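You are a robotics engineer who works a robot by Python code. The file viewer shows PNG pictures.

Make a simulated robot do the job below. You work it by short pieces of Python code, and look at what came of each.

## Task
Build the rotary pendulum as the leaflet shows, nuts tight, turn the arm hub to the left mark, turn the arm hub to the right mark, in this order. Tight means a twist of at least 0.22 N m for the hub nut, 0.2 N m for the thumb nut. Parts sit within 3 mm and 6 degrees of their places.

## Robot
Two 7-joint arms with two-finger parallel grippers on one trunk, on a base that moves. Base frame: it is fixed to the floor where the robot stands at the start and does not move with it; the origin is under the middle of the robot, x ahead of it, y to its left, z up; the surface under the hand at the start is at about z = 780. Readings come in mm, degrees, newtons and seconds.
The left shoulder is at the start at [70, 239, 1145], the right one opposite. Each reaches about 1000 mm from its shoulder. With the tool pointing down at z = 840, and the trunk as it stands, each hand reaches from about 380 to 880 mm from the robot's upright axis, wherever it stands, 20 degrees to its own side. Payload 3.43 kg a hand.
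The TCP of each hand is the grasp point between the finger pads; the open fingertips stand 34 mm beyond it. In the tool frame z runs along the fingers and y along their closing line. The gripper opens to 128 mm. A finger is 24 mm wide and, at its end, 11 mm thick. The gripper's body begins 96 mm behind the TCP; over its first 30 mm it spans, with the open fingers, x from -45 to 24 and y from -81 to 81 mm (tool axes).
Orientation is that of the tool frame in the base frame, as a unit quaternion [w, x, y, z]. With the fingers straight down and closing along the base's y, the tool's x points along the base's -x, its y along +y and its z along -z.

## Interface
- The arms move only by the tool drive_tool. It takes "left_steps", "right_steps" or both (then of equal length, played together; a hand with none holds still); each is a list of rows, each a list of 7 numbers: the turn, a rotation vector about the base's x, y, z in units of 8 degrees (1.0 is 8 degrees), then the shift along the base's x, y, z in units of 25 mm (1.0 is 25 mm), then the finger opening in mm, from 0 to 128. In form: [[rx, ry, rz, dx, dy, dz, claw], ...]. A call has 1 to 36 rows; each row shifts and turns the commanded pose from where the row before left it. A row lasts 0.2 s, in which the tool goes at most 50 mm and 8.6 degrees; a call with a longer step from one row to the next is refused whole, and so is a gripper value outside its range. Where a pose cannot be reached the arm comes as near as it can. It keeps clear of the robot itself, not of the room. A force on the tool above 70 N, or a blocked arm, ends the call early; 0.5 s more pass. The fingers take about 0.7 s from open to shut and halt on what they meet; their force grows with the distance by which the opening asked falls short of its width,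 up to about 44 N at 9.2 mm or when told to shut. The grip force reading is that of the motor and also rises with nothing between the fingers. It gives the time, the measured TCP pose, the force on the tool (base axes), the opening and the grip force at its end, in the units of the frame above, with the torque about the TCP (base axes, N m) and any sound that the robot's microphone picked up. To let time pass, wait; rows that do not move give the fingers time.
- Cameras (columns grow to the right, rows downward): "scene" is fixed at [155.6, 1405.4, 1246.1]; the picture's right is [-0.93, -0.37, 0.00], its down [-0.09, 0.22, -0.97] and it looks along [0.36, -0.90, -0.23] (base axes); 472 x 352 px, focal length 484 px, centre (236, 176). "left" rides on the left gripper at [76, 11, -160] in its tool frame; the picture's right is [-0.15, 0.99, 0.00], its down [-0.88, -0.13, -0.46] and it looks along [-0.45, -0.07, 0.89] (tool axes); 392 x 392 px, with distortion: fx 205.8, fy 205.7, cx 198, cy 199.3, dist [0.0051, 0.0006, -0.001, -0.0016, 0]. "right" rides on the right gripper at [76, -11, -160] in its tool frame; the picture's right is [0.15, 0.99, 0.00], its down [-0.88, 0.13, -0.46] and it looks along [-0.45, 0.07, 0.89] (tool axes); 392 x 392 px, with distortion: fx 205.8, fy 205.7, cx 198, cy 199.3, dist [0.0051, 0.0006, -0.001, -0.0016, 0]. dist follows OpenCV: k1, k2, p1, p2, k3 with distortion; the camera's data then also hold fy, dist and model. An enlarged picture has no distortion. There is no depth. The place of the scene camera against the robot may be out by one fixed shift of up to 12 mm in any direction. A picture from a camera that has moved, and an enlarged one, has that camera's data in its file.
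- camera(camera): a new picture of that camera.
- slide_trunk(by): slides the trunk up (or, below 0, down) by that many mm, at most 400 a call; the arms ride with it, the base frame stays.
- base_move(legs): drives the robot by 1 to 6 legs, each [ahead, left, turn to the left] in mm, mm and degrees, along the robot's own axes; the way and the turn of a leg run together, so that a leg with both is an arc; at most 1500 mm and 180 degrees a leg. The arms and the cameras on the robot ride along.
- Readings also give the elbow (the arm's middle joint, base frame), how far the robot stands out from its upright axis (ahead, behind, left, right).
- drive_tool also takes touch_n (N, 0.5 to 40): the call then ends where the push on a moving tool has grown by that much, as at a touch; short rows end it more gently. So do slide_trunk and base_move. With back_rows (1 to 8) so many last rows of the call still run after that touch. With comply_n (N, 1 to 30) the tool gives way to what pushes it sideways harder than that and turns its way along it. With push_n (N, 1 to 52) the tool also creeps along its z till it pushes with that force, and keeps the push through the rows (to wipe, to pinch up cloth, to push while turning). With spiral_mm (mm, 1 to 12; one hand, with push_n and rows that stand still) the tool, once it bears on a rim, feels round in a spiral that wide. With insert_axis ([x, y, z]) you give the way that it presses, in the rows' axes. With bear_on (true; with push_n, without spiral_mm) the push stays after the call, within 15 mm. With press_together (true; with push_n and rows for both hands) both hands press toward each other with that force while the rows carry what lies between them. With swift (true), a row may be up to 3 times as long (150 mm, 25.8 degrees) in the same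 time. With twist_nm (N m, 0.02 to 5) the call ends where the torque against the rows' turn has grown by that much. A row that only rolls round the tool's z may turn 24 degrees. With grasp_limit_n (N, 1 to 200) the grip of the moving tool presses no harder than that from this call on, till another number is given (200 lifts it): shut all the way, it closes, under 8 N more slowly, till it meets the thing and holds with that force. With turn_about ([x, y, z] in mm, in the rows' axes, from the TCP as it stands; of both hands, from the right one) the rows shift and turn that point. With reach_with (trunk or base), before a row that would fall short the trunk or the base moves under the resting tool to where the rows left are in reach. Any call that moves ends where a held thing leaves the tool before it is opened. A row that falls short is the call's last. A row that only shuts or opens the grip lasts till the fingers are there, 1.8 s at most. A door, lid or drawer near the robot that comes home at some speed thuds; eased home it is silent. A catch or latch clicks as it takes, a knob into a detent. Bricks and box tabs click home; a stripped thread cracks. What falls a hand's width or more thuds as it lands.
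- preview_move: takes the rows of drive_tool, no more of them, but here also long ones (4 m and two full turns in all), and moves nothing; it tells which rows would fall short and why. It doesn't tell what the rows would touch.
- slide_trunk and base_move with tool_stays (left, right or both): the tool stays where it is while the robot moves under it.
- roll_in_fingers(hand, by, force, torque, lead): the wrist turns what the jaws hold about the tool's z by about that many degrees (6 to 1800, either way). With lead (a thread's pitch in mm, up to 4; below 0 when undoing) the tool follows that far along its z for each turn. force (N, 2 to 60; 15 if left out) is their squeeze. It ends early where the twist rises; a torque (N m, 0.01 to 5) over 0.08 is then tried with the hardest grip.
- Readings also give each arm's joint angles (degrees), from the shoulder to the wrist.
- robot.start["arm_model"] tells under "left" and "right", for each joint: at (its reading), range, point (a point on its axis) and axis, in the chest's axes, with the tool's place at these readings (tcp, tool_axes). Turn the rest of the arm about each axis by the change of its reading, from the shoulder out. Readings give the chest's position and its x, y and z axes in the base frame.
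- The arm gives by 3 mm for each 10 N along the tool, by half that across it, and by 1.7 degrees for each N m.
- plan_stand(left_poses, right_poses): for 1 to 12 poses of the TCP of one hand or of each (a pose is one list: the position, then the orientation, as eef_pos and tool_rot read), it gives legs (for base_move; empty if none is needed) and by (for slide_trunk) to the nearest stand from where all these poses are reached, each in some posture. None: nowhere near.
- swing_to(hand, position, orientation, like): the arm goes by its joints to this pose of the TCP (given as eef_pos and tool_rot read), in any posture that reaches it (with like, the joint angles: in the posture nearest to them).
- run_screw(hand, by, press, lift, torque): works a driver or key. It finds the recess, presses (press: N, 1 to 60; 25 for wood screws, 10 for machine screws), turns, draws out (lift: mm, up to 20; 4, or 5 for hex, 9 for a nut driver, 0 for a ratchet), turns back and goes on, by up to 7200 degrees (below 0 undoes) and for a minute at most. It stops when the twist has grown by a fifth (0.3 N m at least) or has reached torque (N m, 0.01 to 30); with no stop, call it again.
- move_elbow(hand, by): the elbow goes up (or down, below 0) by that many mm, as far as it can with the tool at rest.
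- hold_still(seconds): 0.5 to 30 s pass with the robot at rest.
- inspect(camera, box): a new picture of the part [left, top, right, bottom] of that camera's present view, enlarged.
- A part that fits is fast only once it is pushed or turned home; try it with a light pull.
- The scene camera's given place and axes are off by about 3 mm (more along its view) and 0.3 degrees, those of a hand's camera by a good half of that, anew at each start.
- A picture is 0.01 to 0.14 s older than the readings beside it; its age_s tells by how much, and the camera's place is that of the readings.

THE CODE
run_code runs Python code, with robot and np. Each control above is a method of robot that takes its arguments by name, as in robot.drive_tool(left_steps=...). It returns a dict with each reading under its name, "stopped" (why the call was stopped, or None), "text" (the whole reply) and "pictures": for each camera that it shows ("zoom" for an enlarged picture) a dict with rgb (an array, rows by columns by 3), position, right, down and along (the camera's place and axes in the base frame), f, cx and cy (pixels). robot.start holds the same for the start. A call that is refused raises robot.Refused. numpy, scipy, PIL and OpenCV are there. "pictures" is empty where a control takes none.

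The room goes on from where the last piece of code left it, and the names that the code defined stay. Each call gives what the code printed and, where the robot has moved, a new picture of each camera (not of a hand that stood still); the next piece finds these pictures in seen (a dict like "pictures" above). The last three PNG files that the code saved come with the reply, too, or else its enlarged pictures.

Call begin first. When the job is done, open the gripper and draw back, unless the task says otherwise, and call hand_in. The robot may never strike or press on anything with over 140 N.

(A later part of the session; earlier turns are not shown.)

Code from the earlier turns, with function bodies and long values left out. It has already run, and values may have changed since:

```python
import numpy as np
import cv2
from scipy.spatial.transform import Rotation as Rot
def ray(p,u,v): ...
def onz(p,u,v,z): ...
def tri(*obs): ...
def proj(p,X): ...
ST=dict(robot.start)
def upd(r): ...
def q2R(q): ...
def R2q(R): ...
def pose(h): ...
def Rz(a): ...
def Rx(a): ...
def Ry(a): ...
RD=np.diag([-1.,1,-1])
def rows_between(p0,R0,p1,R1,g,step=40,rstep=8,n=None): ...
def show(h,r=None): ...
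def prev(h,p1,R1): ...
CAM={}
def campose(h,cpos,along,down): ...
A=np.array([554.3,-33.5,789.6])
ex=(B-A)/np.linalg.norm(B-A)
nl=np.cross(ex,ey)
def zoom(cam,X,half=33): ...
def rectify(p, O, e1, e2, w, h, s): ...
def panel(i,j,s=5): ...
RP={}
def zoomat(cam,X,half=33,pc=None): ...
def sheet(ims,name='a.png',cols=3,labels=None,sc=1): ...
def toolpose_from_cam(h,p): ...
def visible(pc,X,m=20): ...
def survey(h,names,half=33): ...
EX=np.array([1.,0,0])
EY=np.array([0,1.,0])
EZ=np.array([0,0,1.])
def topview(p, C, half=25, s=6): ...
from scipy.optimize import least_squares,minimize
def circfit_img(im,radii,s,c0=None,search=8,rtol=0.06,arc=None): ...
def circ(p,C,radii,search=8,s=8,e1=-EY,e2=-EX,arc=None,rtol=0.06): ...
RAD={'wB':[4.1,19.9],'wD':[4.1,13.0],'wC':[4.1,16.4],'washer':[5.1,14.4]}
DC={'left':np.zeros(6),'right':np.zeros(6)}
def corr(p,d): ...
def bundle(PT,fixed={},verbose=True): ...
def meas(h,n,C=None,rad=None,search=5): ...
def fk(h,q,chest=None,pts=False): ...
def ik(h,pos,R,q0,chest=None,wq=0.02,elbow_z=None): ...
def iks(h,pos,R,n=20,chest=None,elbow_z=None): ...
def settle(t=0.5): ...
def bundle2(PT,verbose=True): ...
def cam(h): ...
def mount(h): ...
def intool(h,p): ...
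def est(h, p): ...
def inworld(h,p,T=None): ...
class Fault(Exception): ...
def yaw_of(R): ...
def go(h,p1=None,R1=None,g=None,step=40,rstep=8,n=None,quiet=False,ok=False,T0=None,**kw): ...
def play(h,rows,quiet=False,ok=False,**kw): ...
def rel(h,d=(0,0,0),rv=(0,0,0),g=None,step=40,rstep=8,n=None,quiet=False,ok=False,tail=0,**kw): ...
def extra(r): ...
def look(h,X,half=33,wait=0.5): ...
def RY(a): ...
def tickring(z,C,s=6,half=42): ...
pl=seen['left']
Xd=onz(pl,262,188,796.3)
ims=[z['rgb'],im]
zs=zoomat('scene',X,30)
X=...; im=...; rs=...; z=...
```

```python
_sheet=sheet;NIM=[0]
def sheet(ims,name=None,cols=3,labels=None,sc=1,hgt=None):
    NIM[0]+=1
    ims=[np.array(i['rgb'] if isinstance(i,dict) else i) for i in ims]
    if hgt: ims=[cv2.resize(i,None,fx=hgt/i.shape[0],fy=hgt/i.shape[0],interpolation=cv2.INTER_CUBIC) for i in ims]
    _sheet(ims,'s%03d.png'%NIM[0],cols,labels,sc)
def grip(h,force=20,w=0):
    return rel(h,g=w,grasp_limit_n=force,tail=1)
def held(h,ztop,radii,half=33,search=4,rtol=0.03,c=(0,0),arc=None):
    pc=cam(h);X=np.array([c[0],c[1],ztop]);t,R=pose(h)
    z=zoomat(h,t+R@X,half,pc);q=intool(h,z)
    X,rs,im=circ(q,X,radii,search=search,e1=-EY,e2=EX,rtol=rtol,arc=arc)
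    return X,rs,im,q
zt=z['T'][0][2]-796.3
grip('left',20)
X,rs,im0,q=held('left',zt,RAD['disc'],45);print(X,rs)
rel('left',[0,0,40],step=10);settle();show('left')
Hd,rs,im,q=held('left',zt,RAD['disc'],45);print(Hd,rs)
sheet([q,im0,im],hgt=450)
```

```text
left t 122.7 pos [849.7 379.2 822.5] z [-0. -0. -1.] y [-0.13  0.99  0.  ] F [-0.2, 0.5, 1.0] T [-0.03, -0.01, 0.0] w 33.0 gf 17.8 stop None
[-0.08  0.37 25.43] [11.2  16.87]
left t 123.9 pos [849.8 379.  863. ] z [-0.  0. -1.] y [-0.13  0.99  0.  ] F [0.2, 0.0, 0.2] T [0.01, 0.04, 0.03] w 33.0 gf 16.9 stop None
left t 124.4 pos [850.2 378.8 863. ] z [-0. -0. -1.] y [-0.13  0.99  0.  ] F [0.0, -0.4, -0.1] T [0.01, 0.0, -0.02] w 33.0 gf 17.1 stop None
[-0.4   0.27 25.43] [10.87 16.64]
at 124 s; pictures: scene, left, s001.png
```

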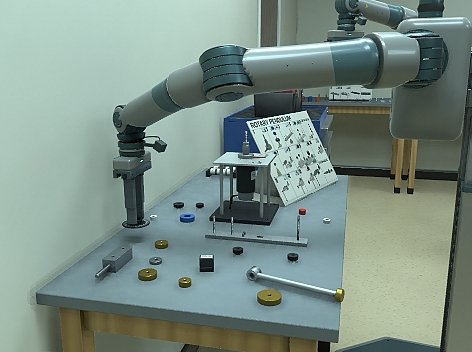

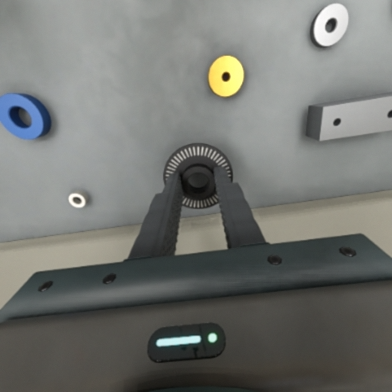

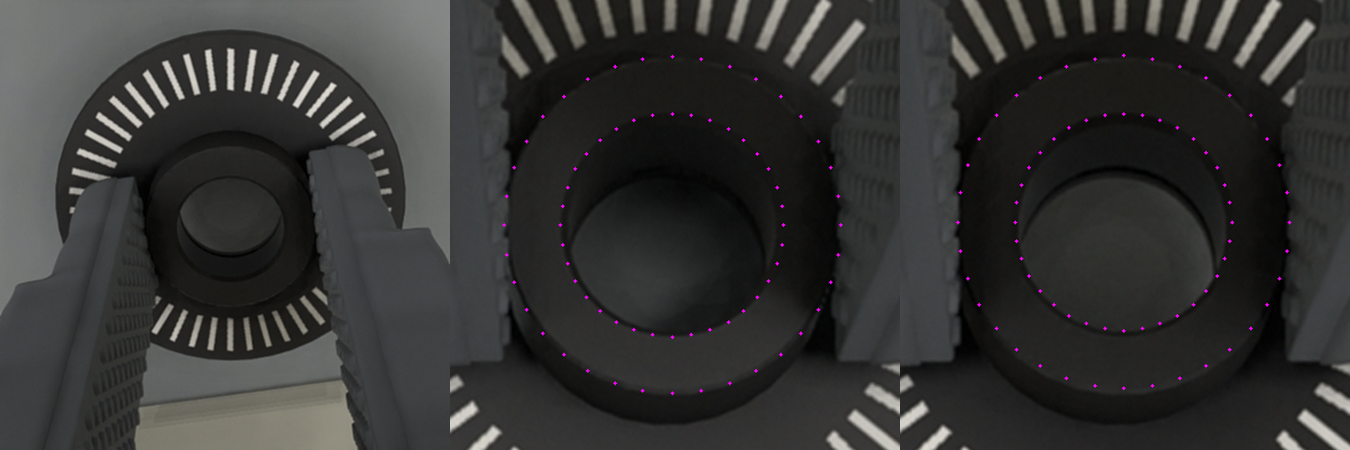

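```python
Hd=np.array([-0.2,0.3,zt]);HUB=RP['stud'].copy();print(HUB)
go('left',[800,330,1115],RY(8),quiet=True)
go('left',[HUB[0],HUB[1],1115],RY(8),step=25,quiet=True)
settle()
go('left',[HUB[0],HUB[1],1064],RY(8),step=5,touch_n=4)
z=look('left',HUB,40)
X,rs,im=circ(z,HUB,[2.97],search=6,s=12);t,R=z['T'];print(X,rs,t,'held at',t+R@Hd,R[:,2])
sheet([z,im],hgt=500)
```

```text
[ 652.74   82.49 1041.16]
left t 133.2 pos [ 651.6   83.1 1064.3] z [ 0. -0. -1.] y [-0.14  0.99 -0.  ] F [0.4, -0.9, 0.8] T [-0.03, 0.0, -0.03] w 33.0 gf 15.8 stop None
[ 651.72   82.95 1041.16] [2.97] [ 652.98   82.55 1064.06] held at [ 653.21   82.78 1038.63] [ 0. -0. -1.]
at 134 s; pictures: scene, left, s002.png
```

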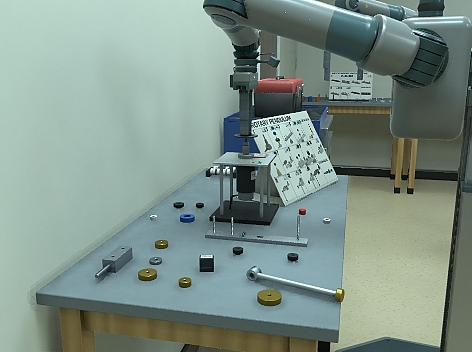

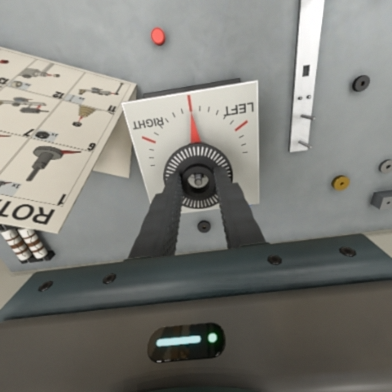

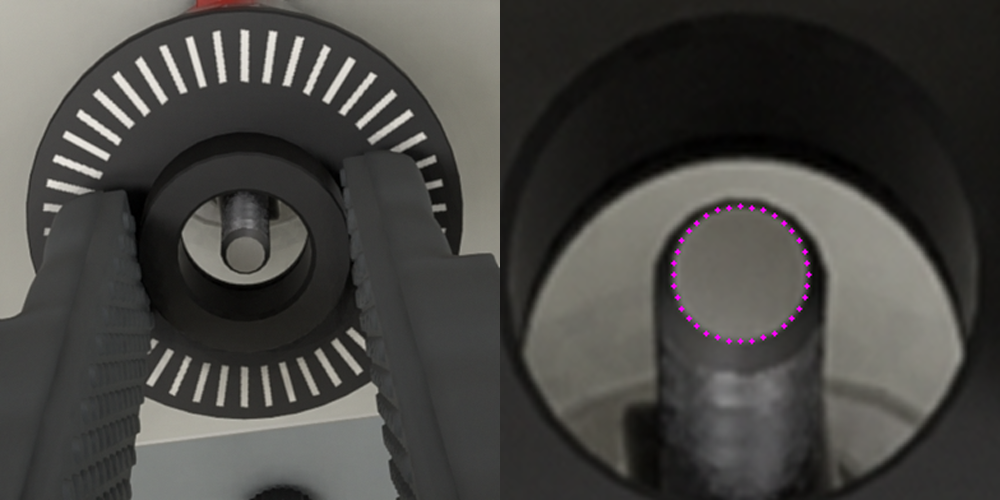

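```python
dd=X-(t+R@Hd);rel('left',[dd[0],dd[1],-8],step=4,quiet=True)
z=look('left',HUB,40);X,rs,im=circ(z,HUB,[2.97],search=6,s=12);t,R=z['T'];dd=X-(t+R@Hd);print(dd,t)
rel('left',[dd[0],dd[1],-4],step=4,quiet=True)
r=rel('left',[0,0,-42],step=2,touch_n=5,ok=True)
z=look('left',HUB-[0,0,50],45);print(z['T'][0],ST['left_mean force'])
zs=zoomat('scene',[652,82,1000],30)
sheet([z,zs],hgt=500)
```

```text
[-0.97 -0.24 11.47] [ 652.25   82.45 1055.12]
left t 140.5 pos [ 652.2   83.1 1010.7] z [ 0.01 -0.   -1.  ] y [-0.14  0.99 -0.  ] F [3.5, -0.9, 1.8] T [-0.03, -0.06, -0.02] w 33.0 gf 17.2 stop None
[ 652.13   83.18 1011.2 ] [3.61, -0.07, 2.98]
at 141 s; pictures: scene, left, s003.png
```

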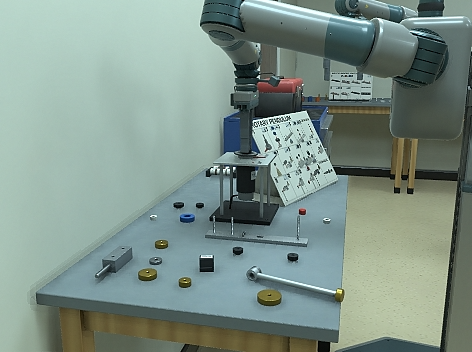

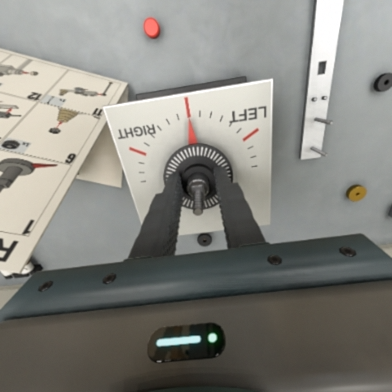

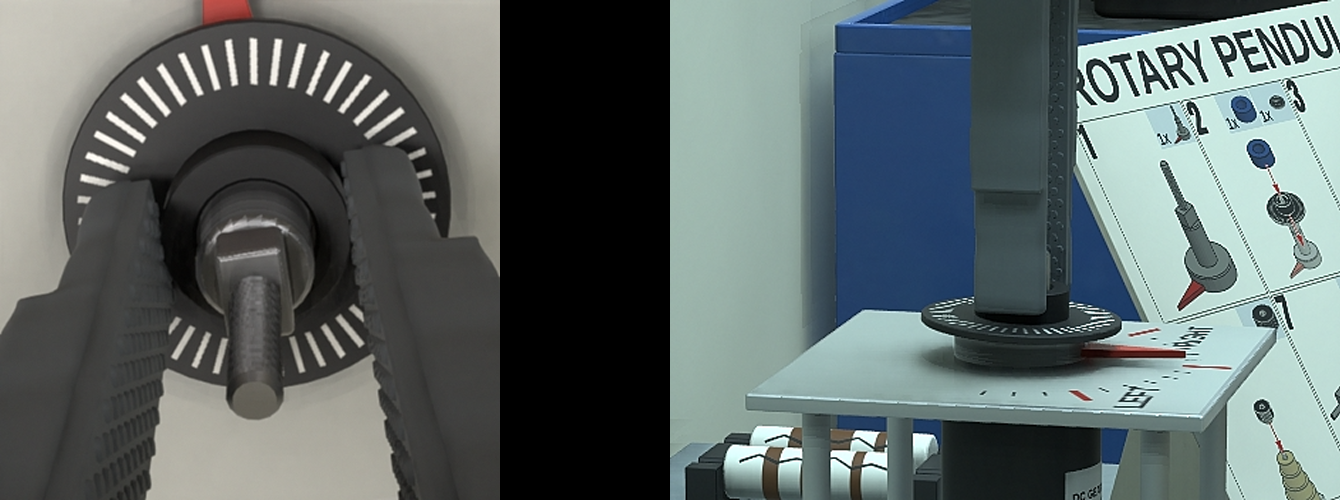

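```python
rel('left',[0.8,0,-1.5],step=1,tail=2);print(ST['left_mean force'])
rel('left',[0,0,1.0],quiet=True)
rel('left',g=50,tail=1,quiet=True)
rel('left',[0,0,40],step=8,quiet=True);rel('left',[0,0,60],step=20,quiet=True)
z=look('left',HUB-[0,0,50],45)
X,rs,im=circ(z,HUB,[2.97],search=6,s=12);print('stud',X,rs)
for zz in (974,976):print(zz,tickring(z,[X[0],X[1],zz]))
def approach(h,n,yaw,opening,zgrip=815.7,zhover=858,radii=None,half=33,search=6,rtol=0.04):
    C=RP[n].copy();radii=radii or RAD[n]
    go(h,[C[0],C[1],zhover],RY(yaw),g=opening,step=20,quiet=True)
    z=look(h,C,half);X,rs,im=circ(z,C,radii,search=search,rtol=rtol);print(n,'hover',X,rs,z['T'][0])
    if np.linalg.norm(X-C)>4: sheet([z,im],hgt=400);raise Fault('part not where expected')
    go(h,[X[0],X[1],zgrip+18],RY(yaw),T0=z['T'],step=10,quiet=True)
    z=look(h,C,half);X,rs,im=circ(z,X,radii,search=3,rtol=rtol);print(n,'near',X,rs,z['T'][0])
    go(h,[X[0],X[1],zgrip],RY(yaw),T0=z['T'],step=4,touch_n=5,quiet=True)
    z=look(h,C,half);X,rs,im=circ(z,X,radii,search=3,rtol=rtol);t,R=z['T'];print(n,'down',X,rs,t,'in tool',R.T@(X-t))
    return z,X,im
z0=z
go('left',[790,230,1100],RY(8),quiet=True,g=70)
go('left',[795,205,920],RY(8),quiet=True,step=25)
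print(ST['left_joint angles'],ST['left_elbow'])
sheet([z0],hgt=450)
```

```text
left t 142.1 pos [ 650.8   81.8 1009.9] z [ 0. -0. -1.] y [-0.14  0.99 -0.  ] F [1.5, 1.4, 5.6] T [0.06, -0.04, 0.01] w 32.8 gf 16.4 stop None
[1.98, -0.55, 5.27]
stud [ 655.62   77.05 1041.16] [3.09]
974 (array([651.89,  83.13,  29.08]), 23, np.float64(0.09116501151969805))
976 (array([651.35,  83.12,  28.87]), 21, np.float64(0.05242680096086109))
[94.5, 31.4, -112.0, 85.5, -84.4, 70.8, -120.0] [571.9, 439.8, 1262.2]
at 150 s; pictures: scene, left, s004.png
```

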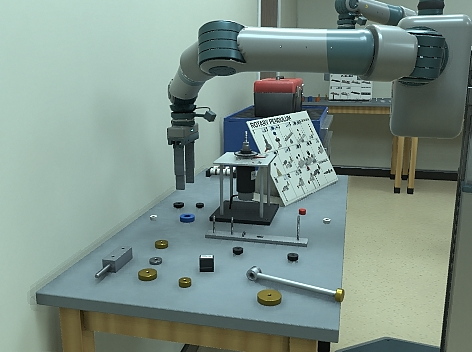

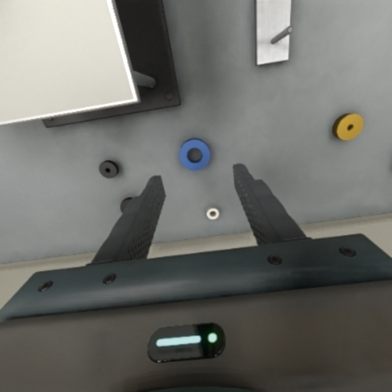

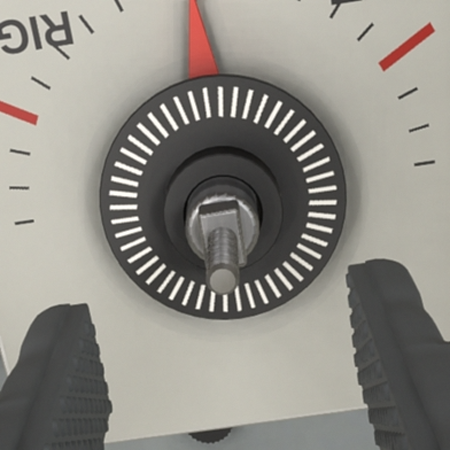

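```python
go('left',[800,260,1010],RY(8),quiet=True,step=25)
go('left',[800,260,1010],RY(98),quiet=True)
go('left',[800,230,960],RY(188));print(ST['left_joint angles'])
go('left',[793,201,900],RY(188),step=10,touch_n=8,quiet=True)
z,X,im=approach('left','blue',188,66)
sheet([z,im],hgt=450)
```

```text
left t 157.4 pos [799.9 230.5 960.6] z [ 0.    0.01 -1.  ] y [ 0.14 -0.99 -0.01] F [-0.2, -0.1, 0.1] T [0.01, 0.05, 0.0] w 69.8 gf 0.2 stop None
[106.0, 30.9, -124.8, 86.0, -73.4, 65.5, 55.4]
blue hover [792.31 198.88 796.31] [10.35 21.71] [791.97 200.35 856.56]
blue near [793.24 199.33 796.31] [10.38 21.95] [792.2  198.98 834.72]
blue down [793.09 199.51 796.31] [10.33 21.84] [792.74 200.44 814.85] in tool [ 0.19  0.96 18.54]
at 166 s; pictures: scene, left, s005.png
```

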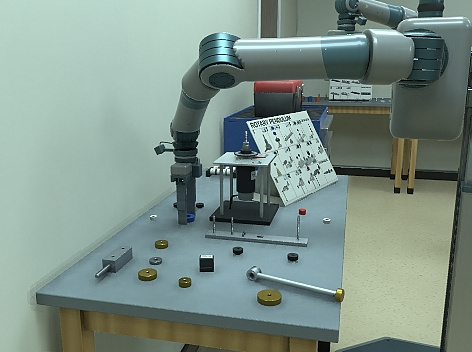

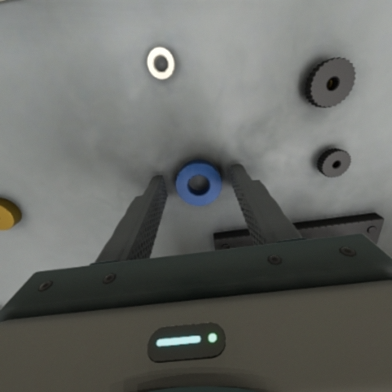

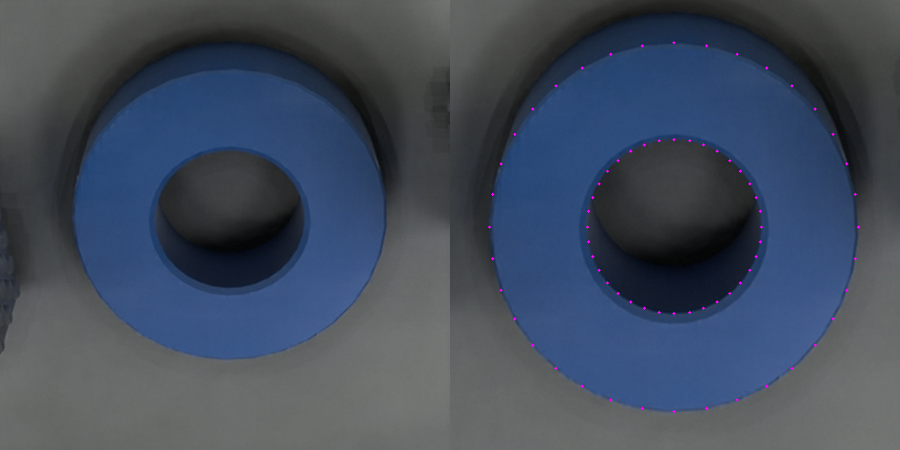

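```python
RAD['blue']=[11.2,21.8]
zt=z['T'][0][2]-796.3+0.4
rel('left',pose('left')[1]@np.array([0.2,0.7,0]),quiet=True)
grip('left',20)
rel('left',[0,0,30],step=10,quiet=True);settle()
Hd,rs,im0,q=held('left',zt,RAD['blue'],rtol=0.02);print(Hd,rs)
go('left',[800,215,1000],RY(188),step=20,quiet=True)
go('left',[780,200,1110],RY(188),step=30,quiet=True)
go('left',[HUB[0],HUB[1],1110],RY(188),step=25,quiet=True);settle()
go('left',[HUB[0],HUB[1],1056],RY(188),step=5,touch_n=4)
z=look('left',HUB,33)
X,rs,im=circ(z,HUB,[2.97],search=4,s=12);t,R=z['T'];print(X,rs,t,'held at',t+R@Hd,R[:,2])
sheet([z,im0,im],hgt=450)
```

```text
left t 167.9 pos [793.3 200.2 815.8] z [ 0.  0. -1.] y [ 0.14 -0.99  0.  ] F [-1.2, 0.3, 0.5] T [0.01, 0.0, 0.0] w 42.7 gf 17.1 stop None
[-1.27  0.39 18.95] [11.21 21.8 ]
left t 179.2 pos [ 650.5   82.5 1057.6] z [-0.  0. -1.] y [ 0.14 -0.99 -0.  ] F [-0.2, -0.6, -0.8] T [0.0, -0.01, -0.03] w 42.7 gf 17.0 stop None
[ 652.18   82.19 1041.16] [2.97] [ 650.71   82.55 1056.69] held at [ 649.46   82.06 1037.74] [-0.  0. -1.]
at 180 s; pictures: scene, left, s006.png
```

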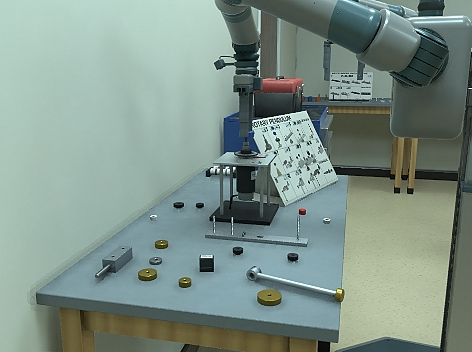

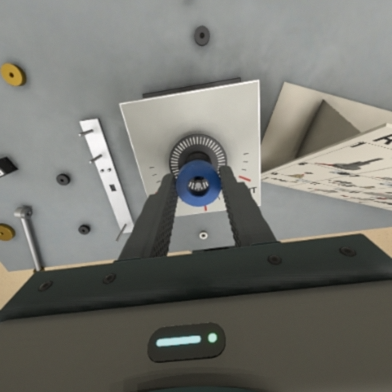

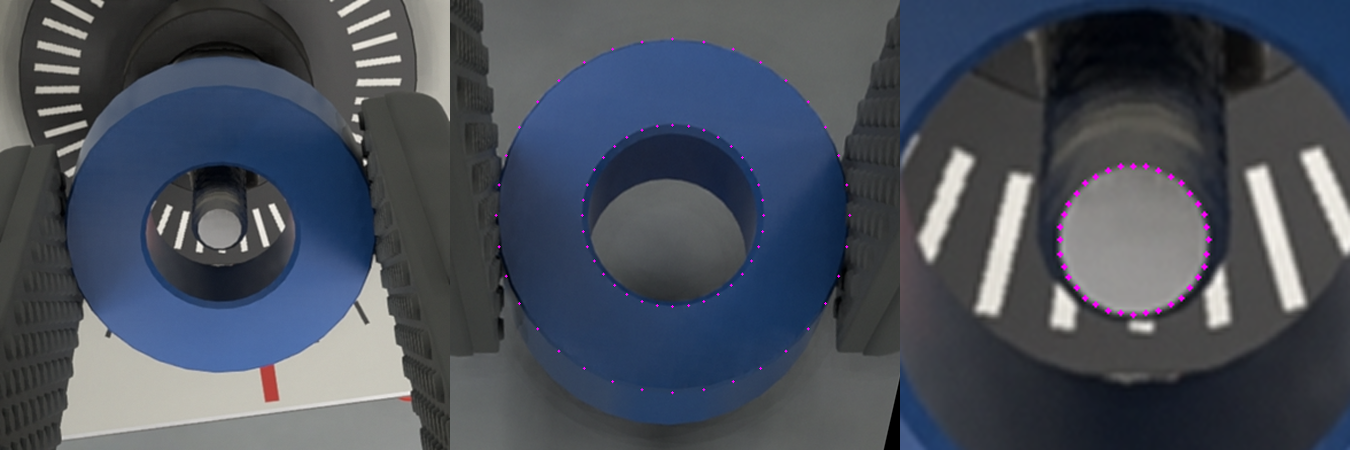

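```python
Hd2,rs,im0,q=held('left',zt,RAD['blue'],rtol=0.02);print(Hd2,rs)
dd=X-(t+R@Hd2);print(dd)
rel('left',[dd[0],dd[1],-6],step=3,quiet=True)
z=look('left',HUB,33);X,rs,im=circ(z,HUB,[2.97],search=4,s=12);t,R=z['T'];dd=X-(t+R@Hd2);print(dd,t)
rel('left',[dd[0]*0.6,dd[1]*0.6,-3],step=3,quiet=True)
r=rel('left',[0,0,-30],step=2,touch_n=5,ok=True)
z=look('left',HUB-[0,0,35],40);print(z['T'][0],ST['left_mean force'])
zs=zoomat('scene',[652,82,1000],30)
sheet([z,im0,zs],hgt=450)
```

```text
[-1.23  0.37 18.95] [11.2  21.78]
[2.68 0.11 3.42]
[-0.43  0.03  8.4 ] [ 655.01   81.93 1051.71]
left t 185.5 pos [ 653.9   82.9 1018.4] z [-0.  0. -1.] y [ 0.14 -0.99 -0.  ] F [-0.1, -0.2, -0.5] T [0.0, -0.01, 0.01] w 42.7 gf 17.8 stop None
[ 654.44   82.97 1017.77] [0.43, -0.26, 0.19]
at 186 s; pictures: scene, left, s007.png
```

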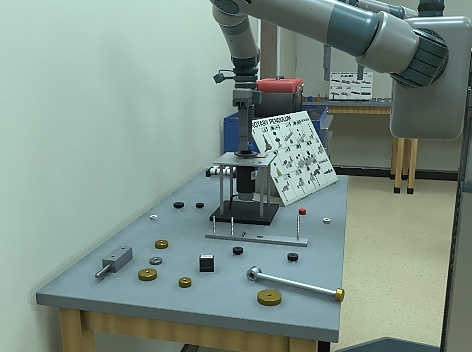

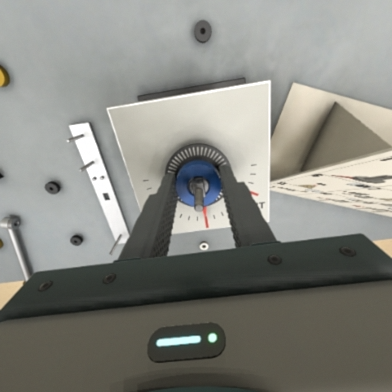

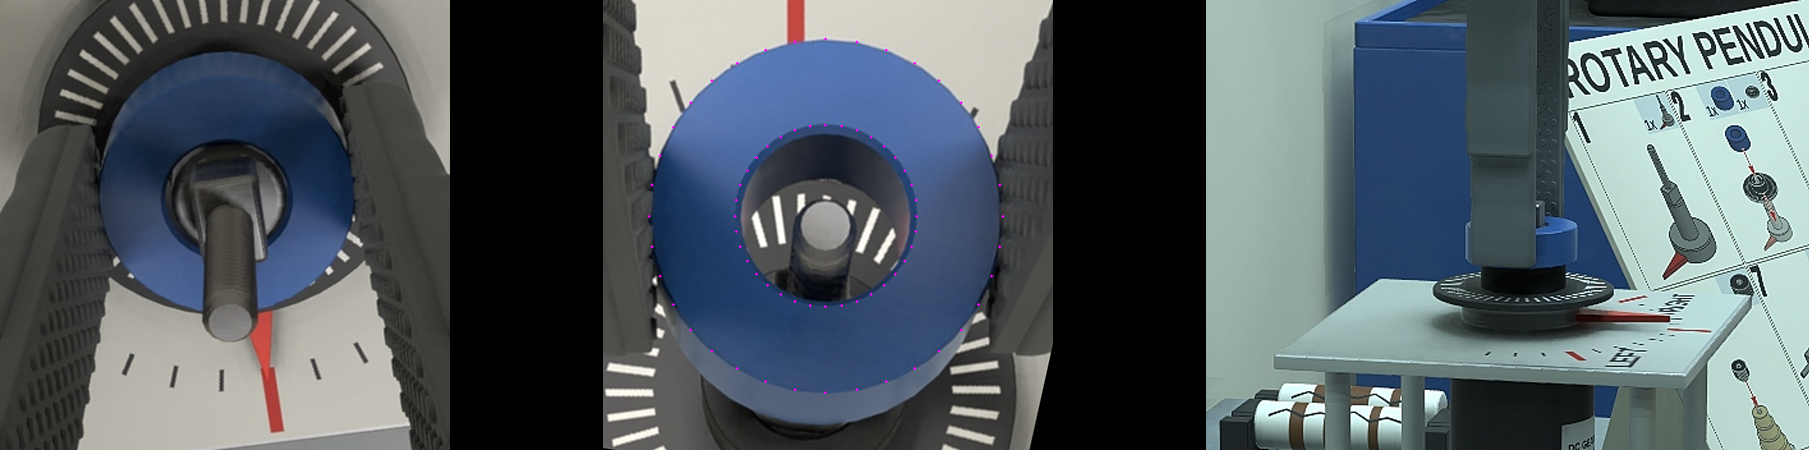

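```python
r=rel('left',[0,0,-5],step=0.7,touch_n=4,ok=True)
settle();show('left');print(ST['left_mean force'],est('left',cam('left'))[0])
if r['stopped']:
    rel('left',g=60,tail=1,quiet=True)
    rel('left',[0,0,30],step=8,quiet=True);rel('left',[0,0,60],step=20,quiet=True)
    z=look('left',HUB-[0,0,35],33)
    X,rs,im=circ(z,HUB,[2.97],search=3,s=12);print('stud',X,rs)
    for zz in (996,998,1000):
        X2,rs,im=circ(z,[X[0],X[1],zz],RAD['blue'],search=3,rtol=0.03);print(X2,rs)
    zs=zoomat('scene',[652,82,1000],30)
    sheet([z,zs],hgt=500)
```

```text
left t 187.4 pos [ 653.6   82.5 1018.1] z [-0.    0.01 -1.  ] y [ 0.14 -0.99 -0.01] F [-0.1, 0.2, -0.4] T [-0.05, 0.02, -0.04] w 42.7 gf 16.8 stop stopped in row 4 (left hand): the force on the tool changed by as much as was asked; the commanded pose now lies on the row's line, as far along as the tool got
left t 187.9 pos [ 653.9   82.7 1018.2] z [-0.  0. -1.] y [ 0.14 -0.99 -0.  ] F [0.4, -0.2, 0.0] T [-0.02, 0.0, 0.03] w 42.7 gf 17.0 stop None
[-0.18, 0.24, -0.28] [ 654.51   82.73 1017.69]
stud [ 652.59   82.64 1041.16] [2.97]
[651.85  82.97 996.  ] [11.31 21.86]
[652.42  82.96 998.  ] [11.24 21.71]
[ 653.02   82.95 1000.  ] [11.14 21.54]
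at 192 s; pictures: scene, left, s008.png
```

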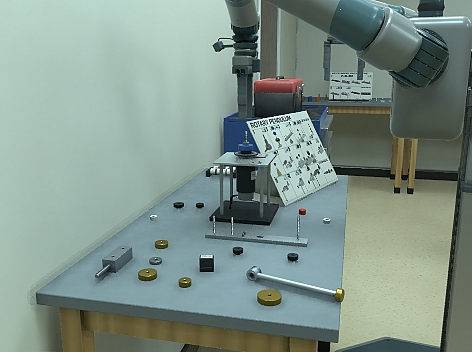

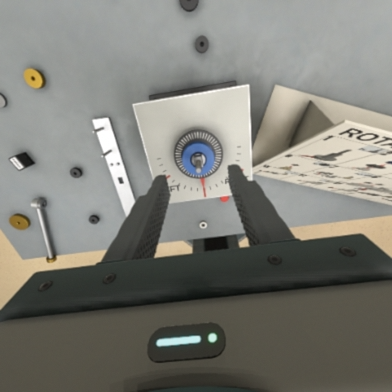

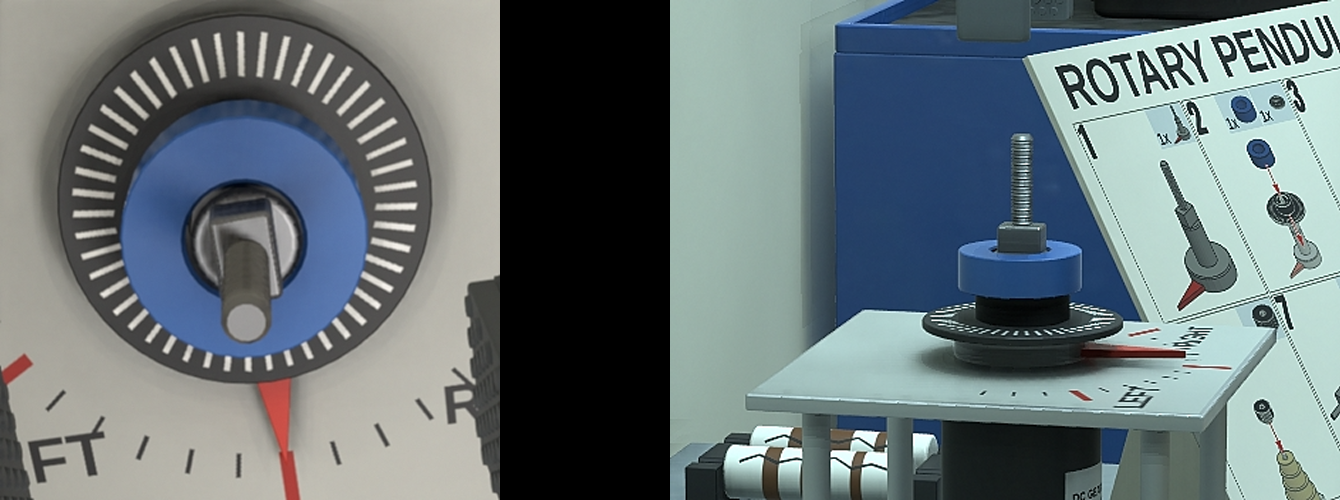

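```python
DC['left'][:3]+=CAM['left'][1].T@np.array([0,0,2.2])
for n in RP: RP[n]=np.array(RP[n],float)-[0,0,2.2]
HUB=RP['stud'].copy()
for n in('nut1','nut2','nut4','nut3'):RP[n][2]=794
for n in('collarA','collarB'):RP[n][2]=790
go('left',[830,80,1100],RY(188),g=48,step=25,quiet=True)
go('left',[825,78,1000],RY(188),step=15,quiet=True)
go('left',[814,75,900],RY(188),step=6,touch_n=8);print(ST['left_joint angles'],ST['left_elbow'])
z,X,im=approach('left','nut4',188,48,zgrip=816.5,rtol=0.08)
zs=zoomat('scene',RP['nut4'],30)
sheet([z,im,zs],hgt=450)
```

```text
left t 200.1 pos [817.   74.7 900. ] z [-0. -0. -1.] y [ 0.14 -0.99 -0.  ] F [-0.3, -0.6, -0.6] T [0.04, -0.02, 0.0] w 47.8 gf 0.1 stop None
[96.4, 13.4, -120.4, 74.2, -74.9, 64.2, 63.5] [612.2, 313.4, 1274.9]
nut4 hover [812.91  74.72 794.  ] [ 3.98 12.45] [811.7   75.82 856.84]
nut4 near [812.19  73.43 794.  ] [ 3.99 12.4 ] [811.82  72.81 835.69]
nut4 down [811.42  74.51 794.  ] [ 4.   12.38] [811.99  74.67 816.59] in tool [-0.42  0.17 22.59]
at 205 s; pictures: scene, left, s009.png
```

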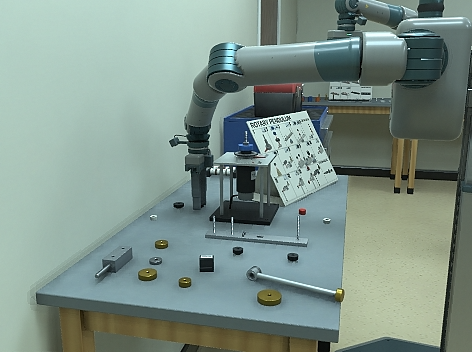

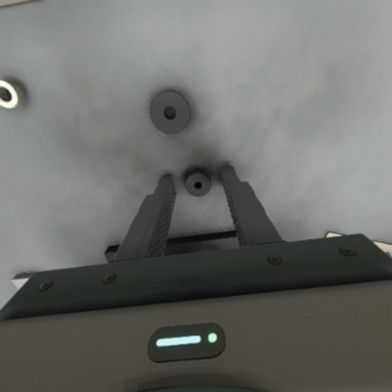

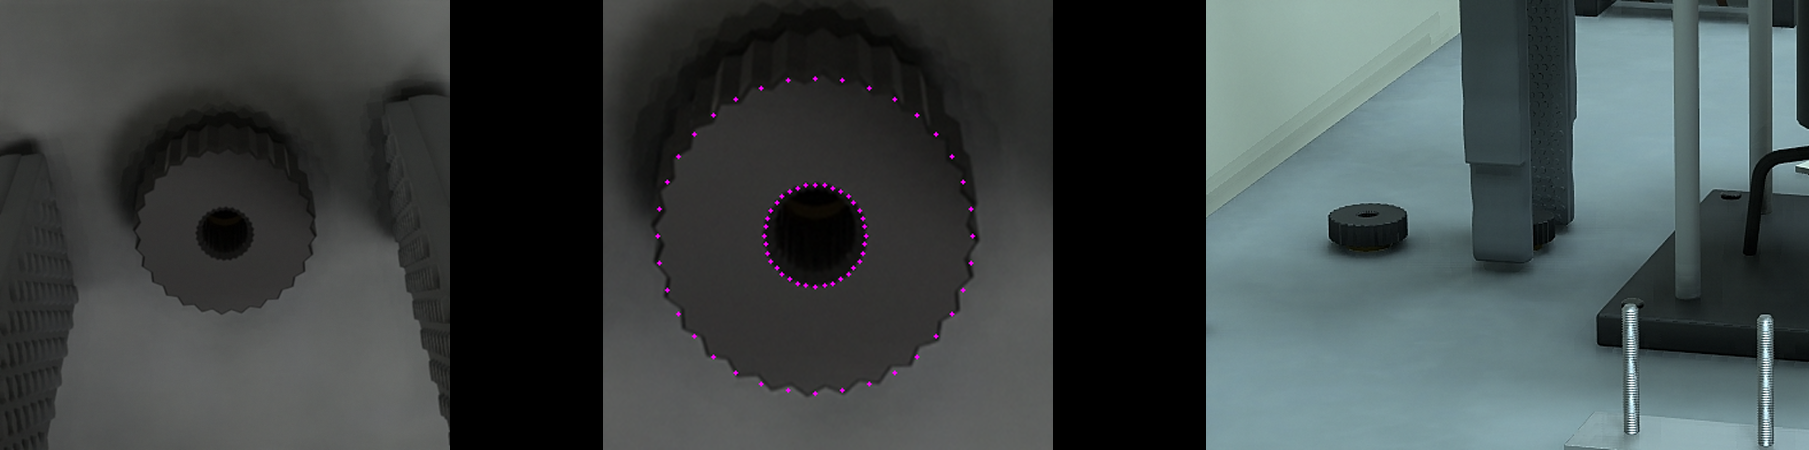

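```python
def setdown(h,xy,yaw,zg,opening):
    go(h,[xy[0],xy[1],zg+40],RY(yaw),step=25,quiet=True)
    go(h,[xy[0],xy[1],zg+7],RY(yaw),step=8,quiet=True)
    r=rel(h,[0,0,-11],step=1.0,touch_n=3,ok=True,quiet=True)
    settle();print('set down at',pose(h)[0],'touch' if r['stopped'] else 'NO TOUCH',ST[h+'_mean force'])
    p=pose(h)[0]
    rel(h,g=opening,tail=1,quiet=True)
    rel(h,[0,0,20],step=7,quiet=True);rel(h,[0,0,30],step=15,quiet=True)
    return p
grip('left',15)
rel('left',[0,0,30],step=10,quiet=True)
go('left',[830,100,900],RY(188),step=12,quiet=True)
go('left',[830,300,910],RY(188),step=25,quiet=True)
go('left',[700,390,910],RY(188),step=25,quiet=True)
p=setdown('left',[665,385],188,816.5,48)
RP['nut4']=np.array([p[0],p[1],794.])
z=look('left',RP['nut4']);X,rs,im=circ(z,RP['nut4'],[4.0,12.5],search=4);print(X,rs);RP['nut4']=X
ims=[z,im]
go('left',[700,390,910],RY(188),step=25,quiet=True,g=56)
go('left',[840,280,910],RY(188),step=25,quiet=True)
go('left',[877,98,900],RY(188),step=20);print(ST['left_joint angles'],ST['left_elbow'])
RAD['nut3']=[5.0,16.5]
z,X,im=approach('left','nut3',188,56,zgrip=816.5,rtol=0.08)
sheet(ims+[z,im],hgt=400,cols=4)
```

```text
left t 207.4 pos [812.4  74.3 816.4] z [-0.01  0.   -1.  ] y [ 0.14 -0.99 -0.  ] F [0.2, -0.1, 0.3] T [0.0, -0.03, -0.01] w 24.5 gf 12.3 stop None
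set down at [665.9 385.6 817.1] touch [0.12, -0.36, -0.23]
[665.45 384.77 794.  ] [ 3.99 12.4 ]
left t 228.7 pos [875.4  98.6 900. ] z [ 0.02 -0.01 -1.  ] y [ 0.15 -0.99  0.01] F [-2.5, 2.2, -0.4] T [-0.08, -0.46, 0.1] w 55.8 gf 0.1 stop None
[90.0, 12.3, -112.5, 58.5, -78.6, 69.8, 52.8] [617.3, 301.8, 1242.4]
left t 230.0 pos [878.   97.8 865.4] z [ 0.04 -0.01 -1.  ] y [ 0.14 -0.99  0.01] F [-0.8, 0.0, -0.4] T [0.0, -0.22, -0.01] w 55.8 gf 0.2 stop stopped in row 3 (left hand): the force on the tool passed its limit at 87 N (the readings are from after the stop); the commanded pose is now the measured one
  >> stops so far: 1, the hardest at 87 N
[87.2, 11.5, -113.1, 56.6, -80.3, 66.9, 52.3]
Traceback (most recent call last):
  File "code42", line 24, in <module>
    z,X,im=approach('left','nut3',188,56,zgrip=816.5,rtol=0.08)
           ~~~~~~~~^^^^^^^^^^^^^^^^^^^^^^^^^^^^^^^^^^^^^^^^^^^^
  File "code36", line 11, in approach
    go(h,[C[0],C[1],zhover],RY(yaw),g=opening,step=20,quiet=True)
    ~~^^^^^^^^^^^^^^^^^^^^^^^^^^^^^^^^^^^^^^^^^^^^^^^^^^^^^^^^^^^
  File "code26", line 43, in go
    return play(h,rows_between(p0,R0,p1,R1,GR[h],step,rstep,n),quiet,ok,**kw)
  File "code26", line 49, in play
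    show(h);extra(r);print(ST[h+'_joint angles']);raise Fault('move did not finish')
                                                  ^^^^^^^^^^^^^^^^^^^^^^^^^^^^^^^^^^
Fault: move did not finish
at 230 s; hardest force stop 87 N; pictures: scene, left, 410_zoom.png
```

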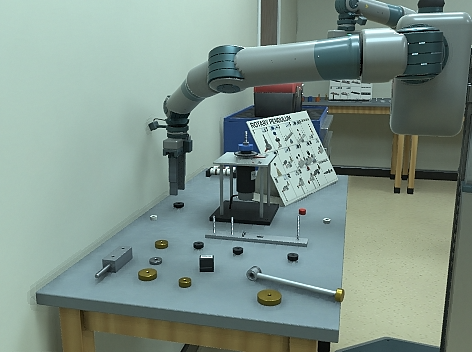

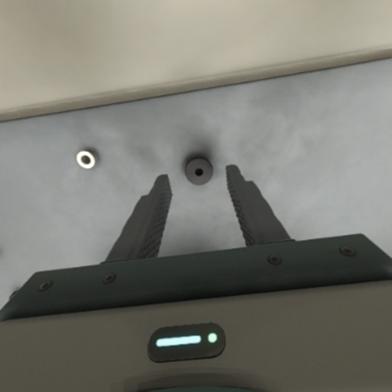

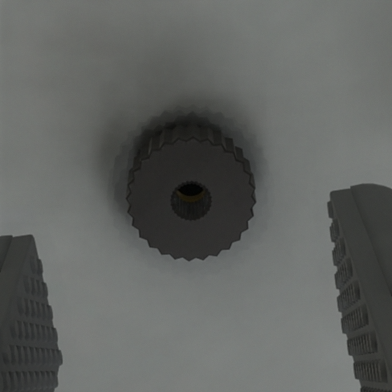

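```python
U=np.array([np.cos(np.radians(8)),np.sin(np.radians(8)),0]);V=np.array([-U[1],U[0],0])
rel('left',-U*25,step=5)
go('left',[800,300,930],RY(188),step=15)
settle()
t,R=pose('left')
zs=zoomat('scene',t+[0,0,130],65)
im=zs['rgb'].copy();im=cv2.resize(im,None,fx=2.5,fy=2.5,interpolation=cv2.INTER_CUBIC)
for x in range(-100,141,20):
    for zz in range(-280,41,20):
        u,v=proj(zs,t+R@np.array([x,0,zz]))*2.5
        cv2.circle(im,(int(u),int(v)),3 if (x%100==0 or zz%100==0) else 1,(255,0,255),-1)
sheet([im])
```

```text
left t 231.4 pos [852.4  95.4 867.4] z [ 0.03 -0.01 -1.  ] y [ 0.14 -0.99  0.01] F [0.2, 0.3, -0.2] T [0.02, 0.0, 0.01] w 55.8 gf 0.1 stop None
  >> stops so far: 1, the hardest at 87 N
left t 234.8 pos [798.9 297.6 928.8] z [ 0.  0. -1.] y [ 0.13 -0.99 -0.  ] F [-0.3, -0.2, 0.3] T [0.0, 0.0, -0.01] w 55.8 gf 0.1 stop None
  >> stops so far: 1, the hardest at 87 N
at 235 s; pictures: scene, left, s010.png
```

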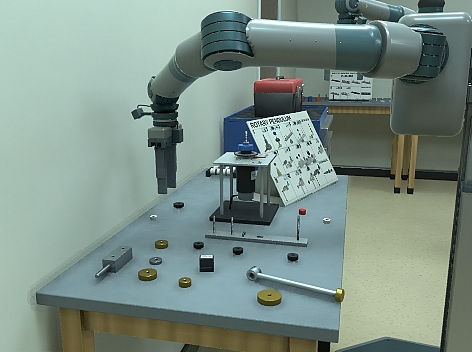

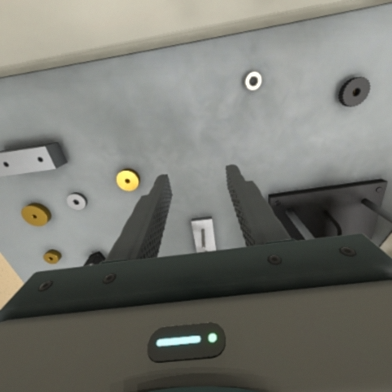

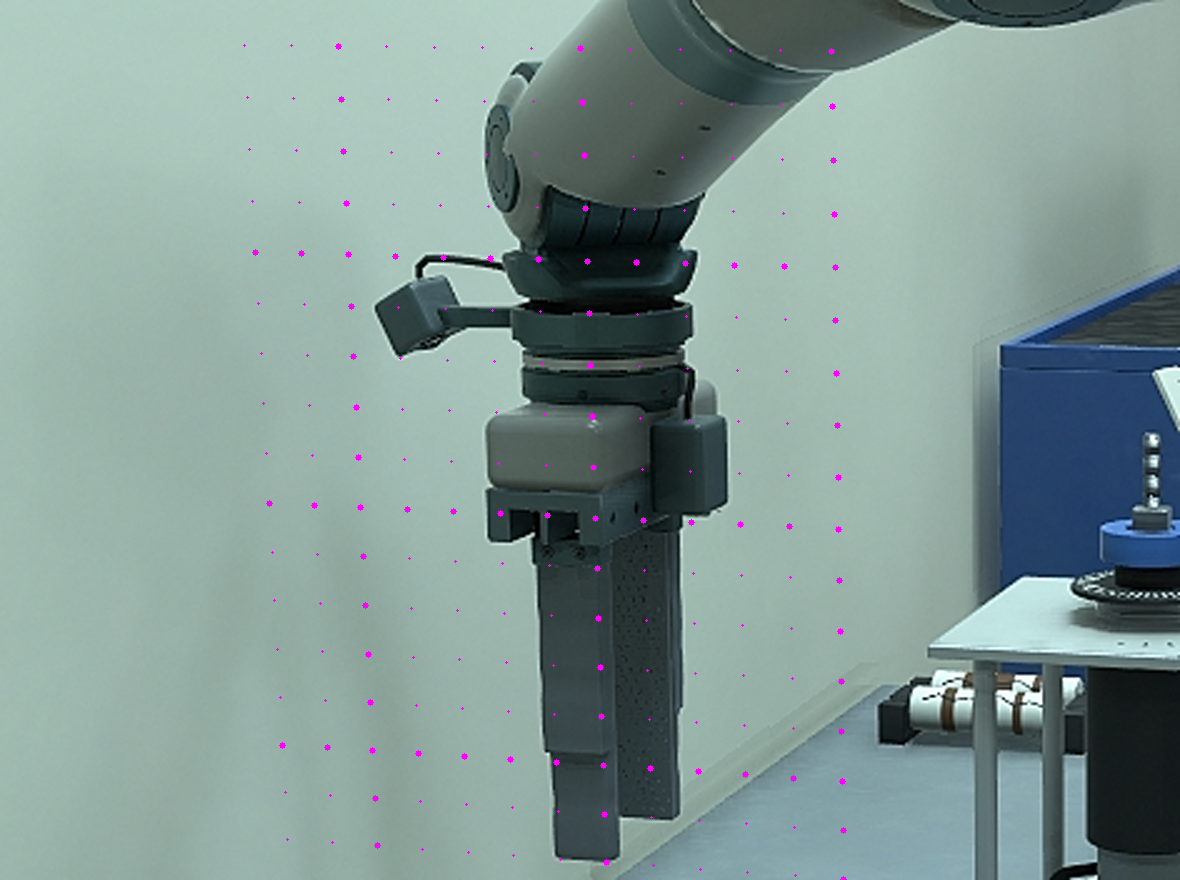

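```python
def boxpts(x,y,z,n=(3,5,3)):
    return np.array([[a,b,c] for a in np.linspace(*x,n[0]) for b in np.linspace(*y,n[1]) for c in np.linspace(*z,n[2])])
def handpts(h,w):
    sg=1 if h=='left' else -1
    body=[boxpts((-24,24),(-81,81),(-145,-96),(3,11,4)),boxpts((-47,-24),(-35,35),(-140,-100),(2,5,3)),boxpts((40,100),(11*sg-22,11*sg+22),(-205,-155),(4,4,4))]
    body.append(np.array([[r*np.cos(a),r*np.sin(a),z] for z,r in((-150,36),(-175,40),(-200,42),(-236,52),(-275,45)) for a in np.linspace(0,2*np.pi,16,endpoint=False)]))
    fing=[]
    for s_ in(1,-1):
        fing.append(boxpts((-12,12),(s_*w/2,s_*(w/2+11)),(0,34),(3,2,4)));fing.append(boxpts((-14,14),(s_*w/2,s_*(w/2+18)),(-96,-3),(3,2,8)))
    return np.vstack(body),np.vstack(fing)
def toS(P): 
    d=np.array(P,float)-[HUB[0],HUB[1],0];return np.stack([d@U,d@V,d[...,2]],-1)
def fromS(u,v,z): return np.array([HUB[0],HUB[1],0])+u*U+v*V+z*EZ
def dbox(S,lo,hi):
    d=np.maximum(np.array(lo)-S,S-np.array(hi));return np.linalg.norm(np.maximum(d,0),axis=-1)+np.minimum(d.max(-1),0)
OBST={'wall':((318,-2000,0),(600,2000,3000)),'stand':((-79,-79,780),(79,79,959)),'table':((-300,-620,700),(330,600,780)),'hub':((-22,-22,958),(22,22,1040))}
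def dleaf(P):
    d=P-A;nh=np.array([-nl[0],-nl[1],0]);nh/=np.linalg.norm(nh)
    a=d@ex;n_=d@nl;b=d@nh
    return np.max([-a,a-413,n_,b-175,P[...,2]-1052],axis=0)
def clearance(h,p,R,w):
    b,f=handpts(h,w);out={}
    Pb=p+b@R.T;Pf=p+f@R.T;Sb=toS(Pb);Sf=toS(Pf)
    for k,(lo,hi) in OBST.items():
        out['body-'+k]=dbox(Sb,lo,hi).min()
        if k in('wall','stand'):out['finger-'+k]=dbox(Sf,lo,hi).min()
    out['body-leaf']=dleaf(Pb).min();out['finger-leaf']=dleaf(Pf).min()
    return out
MARGIN=[10]
def checkrows(h,rows,about=None):
    p,R=pose(h);worst=(1e9,None,None);c0=min(clearance(h,p,R,ST[h+'_gripper_width']).values())
    loc=None if about is None else R.T@np.array(about,float)
    for i,r in enumerate(rows):
        for k in range(2):
            dR=Rot.from_rotvec(np.array(r[:3])*4,degrees=True).as_matrix()
            if loc is None: p=p+np.array(r[3:6])*12.5;R=dR@R
            else:
                c=p+R@loc+np.array(r[3:6])*12.5;R=dR@R;p=c-R@loc
            c=clearance(h,p,R,max(r[6],ST[h+'_gripper_width']));kk=min(c,key=c.get)
            if c[kk]<worst[0]:worst=(c[kk],kk,i)
    if worst[0]<MARGIN[0] and worst[0]<c0-1: raise Fault('clearance %.1f %s at row %d'%worst)
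    return worst
def play(h,rows,quiet=False,ok=False,**kw):
    checkrows(h,rows,kw.get('turn_about'))
    while rows:
        r=upd(robot.drive_tool(**{h+'_steps':rows[:36]},**kw)); rows=rows[36:]
        if r['stopped'] or 'out of reach' in r['text']:
            if not ok:
                show(h);extra(r);print(ST[h+'_joint angles']);raise Fault('move did not finish')
            break
    if not quiet: show(h);extra(r)
    return r
def extra(r):
    known=('time:','left_','right_','trunk travel','robot x','stands out','chest ','left joints allow','right joints allow','stops so far')
    t=[l for l in r['text'].split('\n') if not l.startswith(known) and l.strip() and l!=r['stopped']]
    if t: print('  >>',' | '.join(t))
for n in('nut3','collarB','block','washer','wC','wB'):
    print(n,toS(RP[n]),[(y,round(min(clearance('left',np.array([*RP[n][:2],816.]),RY(y),56).items(),key=lambda kv:kv[1])[1])) for y in(8,-22,38,98)])
go('left',[780,300,1000],RY(188),step=20,quiet=True)
go('left',[780,300,1000],RY(98),quiet=True)
go('left',[780,300,1000],RY(8),quiet=True)
go('left',[870,230,1000],RY(8),step=15,quiet=True)
go('left',[878,100,1000],RY(8),step=12,quiet=True)
go('left',[877,98,880],RY(8),step=6,touch_n=8);print(ST['left_joint angles'])
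z,X,im=approach('left','nut3',8,56,zgrip=816.5,rtol=0.08)
sheet([z,im],hgt=400,cols=4)
```

```text
nut3 [224.28 -16.41 794.  ] [(8, 42), (-22, 32), (38, 32), (98, 13)]
collarB [255.97 110.95 790.  ] [(8, 10), (-22, 1), (38, 1), (98, -19)]
block [195.69 438.64 809.48] [(8, 70), (-22, 61), (38, 61), (98, 41)]
washer [125.72 404.04 788.55] [(8, 132), (-22, 131), (38, 131), (98, 111)]
wC [150.48 307.93 792.73] [(8, 116), (-22, 106), (38, 106), (98, 87)]
wB [112.25 481.17 792.26] [(8, 132), (-22, 132), (38, 132), (98, 125)]
left t 252.3 pos [876.5  98.2 879.7] z [ 0. -0. -1.] y [-0.14  0.99 -0.  ] F [-0.3, -0.4, -0.7] T [0.02, 0.01, 0.04] w 55.8 gf 0.1 stop None
[84.1, 12.3, -102.4, 55.2, -86.9, 75.0, -129.1]
nut3 hover [876.5   97.42 794.  ] [ 5.   16.22] [878.14  97.85 857.86]
nut3 near [876.7   96.36 794.  ] [ 5.   16.28] [876.72  96.51 834.95]
nut3 down [876.38  97.79 794.  ] [ 4.99 16.25] [877.01  97.98 816.32] in tool [ 0.65 -0.22 22.32]
at 257 s; pictures: scene, left, s011.png
```

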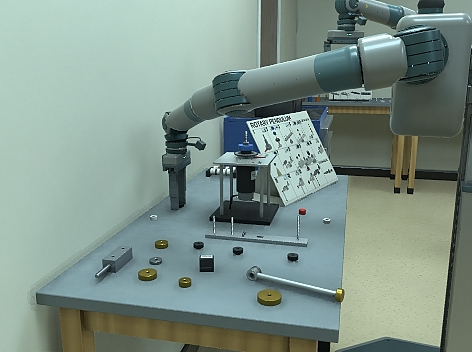

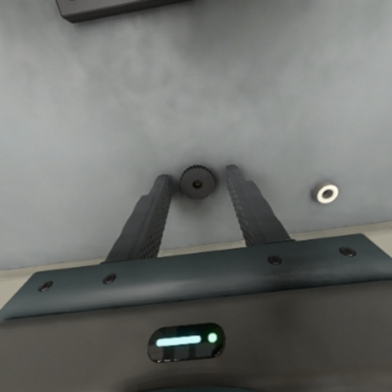

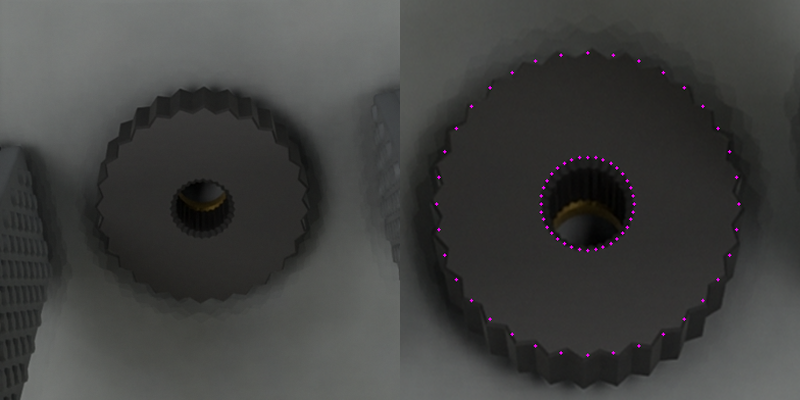

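```python
grip('left',15)
rel('left',[0,0,30],step=10,quiet=True)
go('left',[865,120,900],RY(8),step=12,quiet=True)
go('left',[840,300,900],RY(8),step=20,quiet=True)
p=setdown('left',[770,315],8,816.5,56)
RP['nut3']=np.array([p[0],p[1],794.])
z=look('left',RP['nut3']);X,rs,im=circ(z,RP['nut3'],RAD['nut3'],search=4);print(X,rs);RP['nut3']=X
ims=[z,im]
Rt=Rz(8)@Ry(-10)@RD;zt_=Rt[:,2];print(zt_)
C=RP['collarB'].copy()
go('left',[840,260,890],Rt,g=40,step=15,quiet=True)
go('left',C-zt_*70,Rt,step=8,touch_n=8)
z=look('left',C);X,rs,im=circ(z,C,[5.4,9.8],search=5,rtol=0.05);print(X,rs)
sheet(ims+[z,im],hgt=400,cols=4)
```

```text
left t 259.6 pos [876.3  98.  815.5] z [-0.  0. -1.] y [-0.14  0.99  0.  ] F [0.3, -0.5, 1.1] T [-0.03, -0.02, 0.01] w 32.7 gf 12.2 stop None
set down at [770.1 315.7 816.6] touch [-0.06, -0.32, -0.5]
[768.36 316.35 794.  ] [ 4.97 16.24]
[ 0.17  0.02 -0.98]
left t 278.8 pos [877.8 224.1 858.5] z [ 0.18  0.03 -0.98] y [-0.14  0.99  0.01] F [0.2, 0.5, 0.0] T [-0.01, 0.03, 0.02] w 41.1 gf 0.3 stop None
[890.1  226.63 790.  ] [5.28 9.91]
at 279 s; pictures: scene, left, s012.png
```

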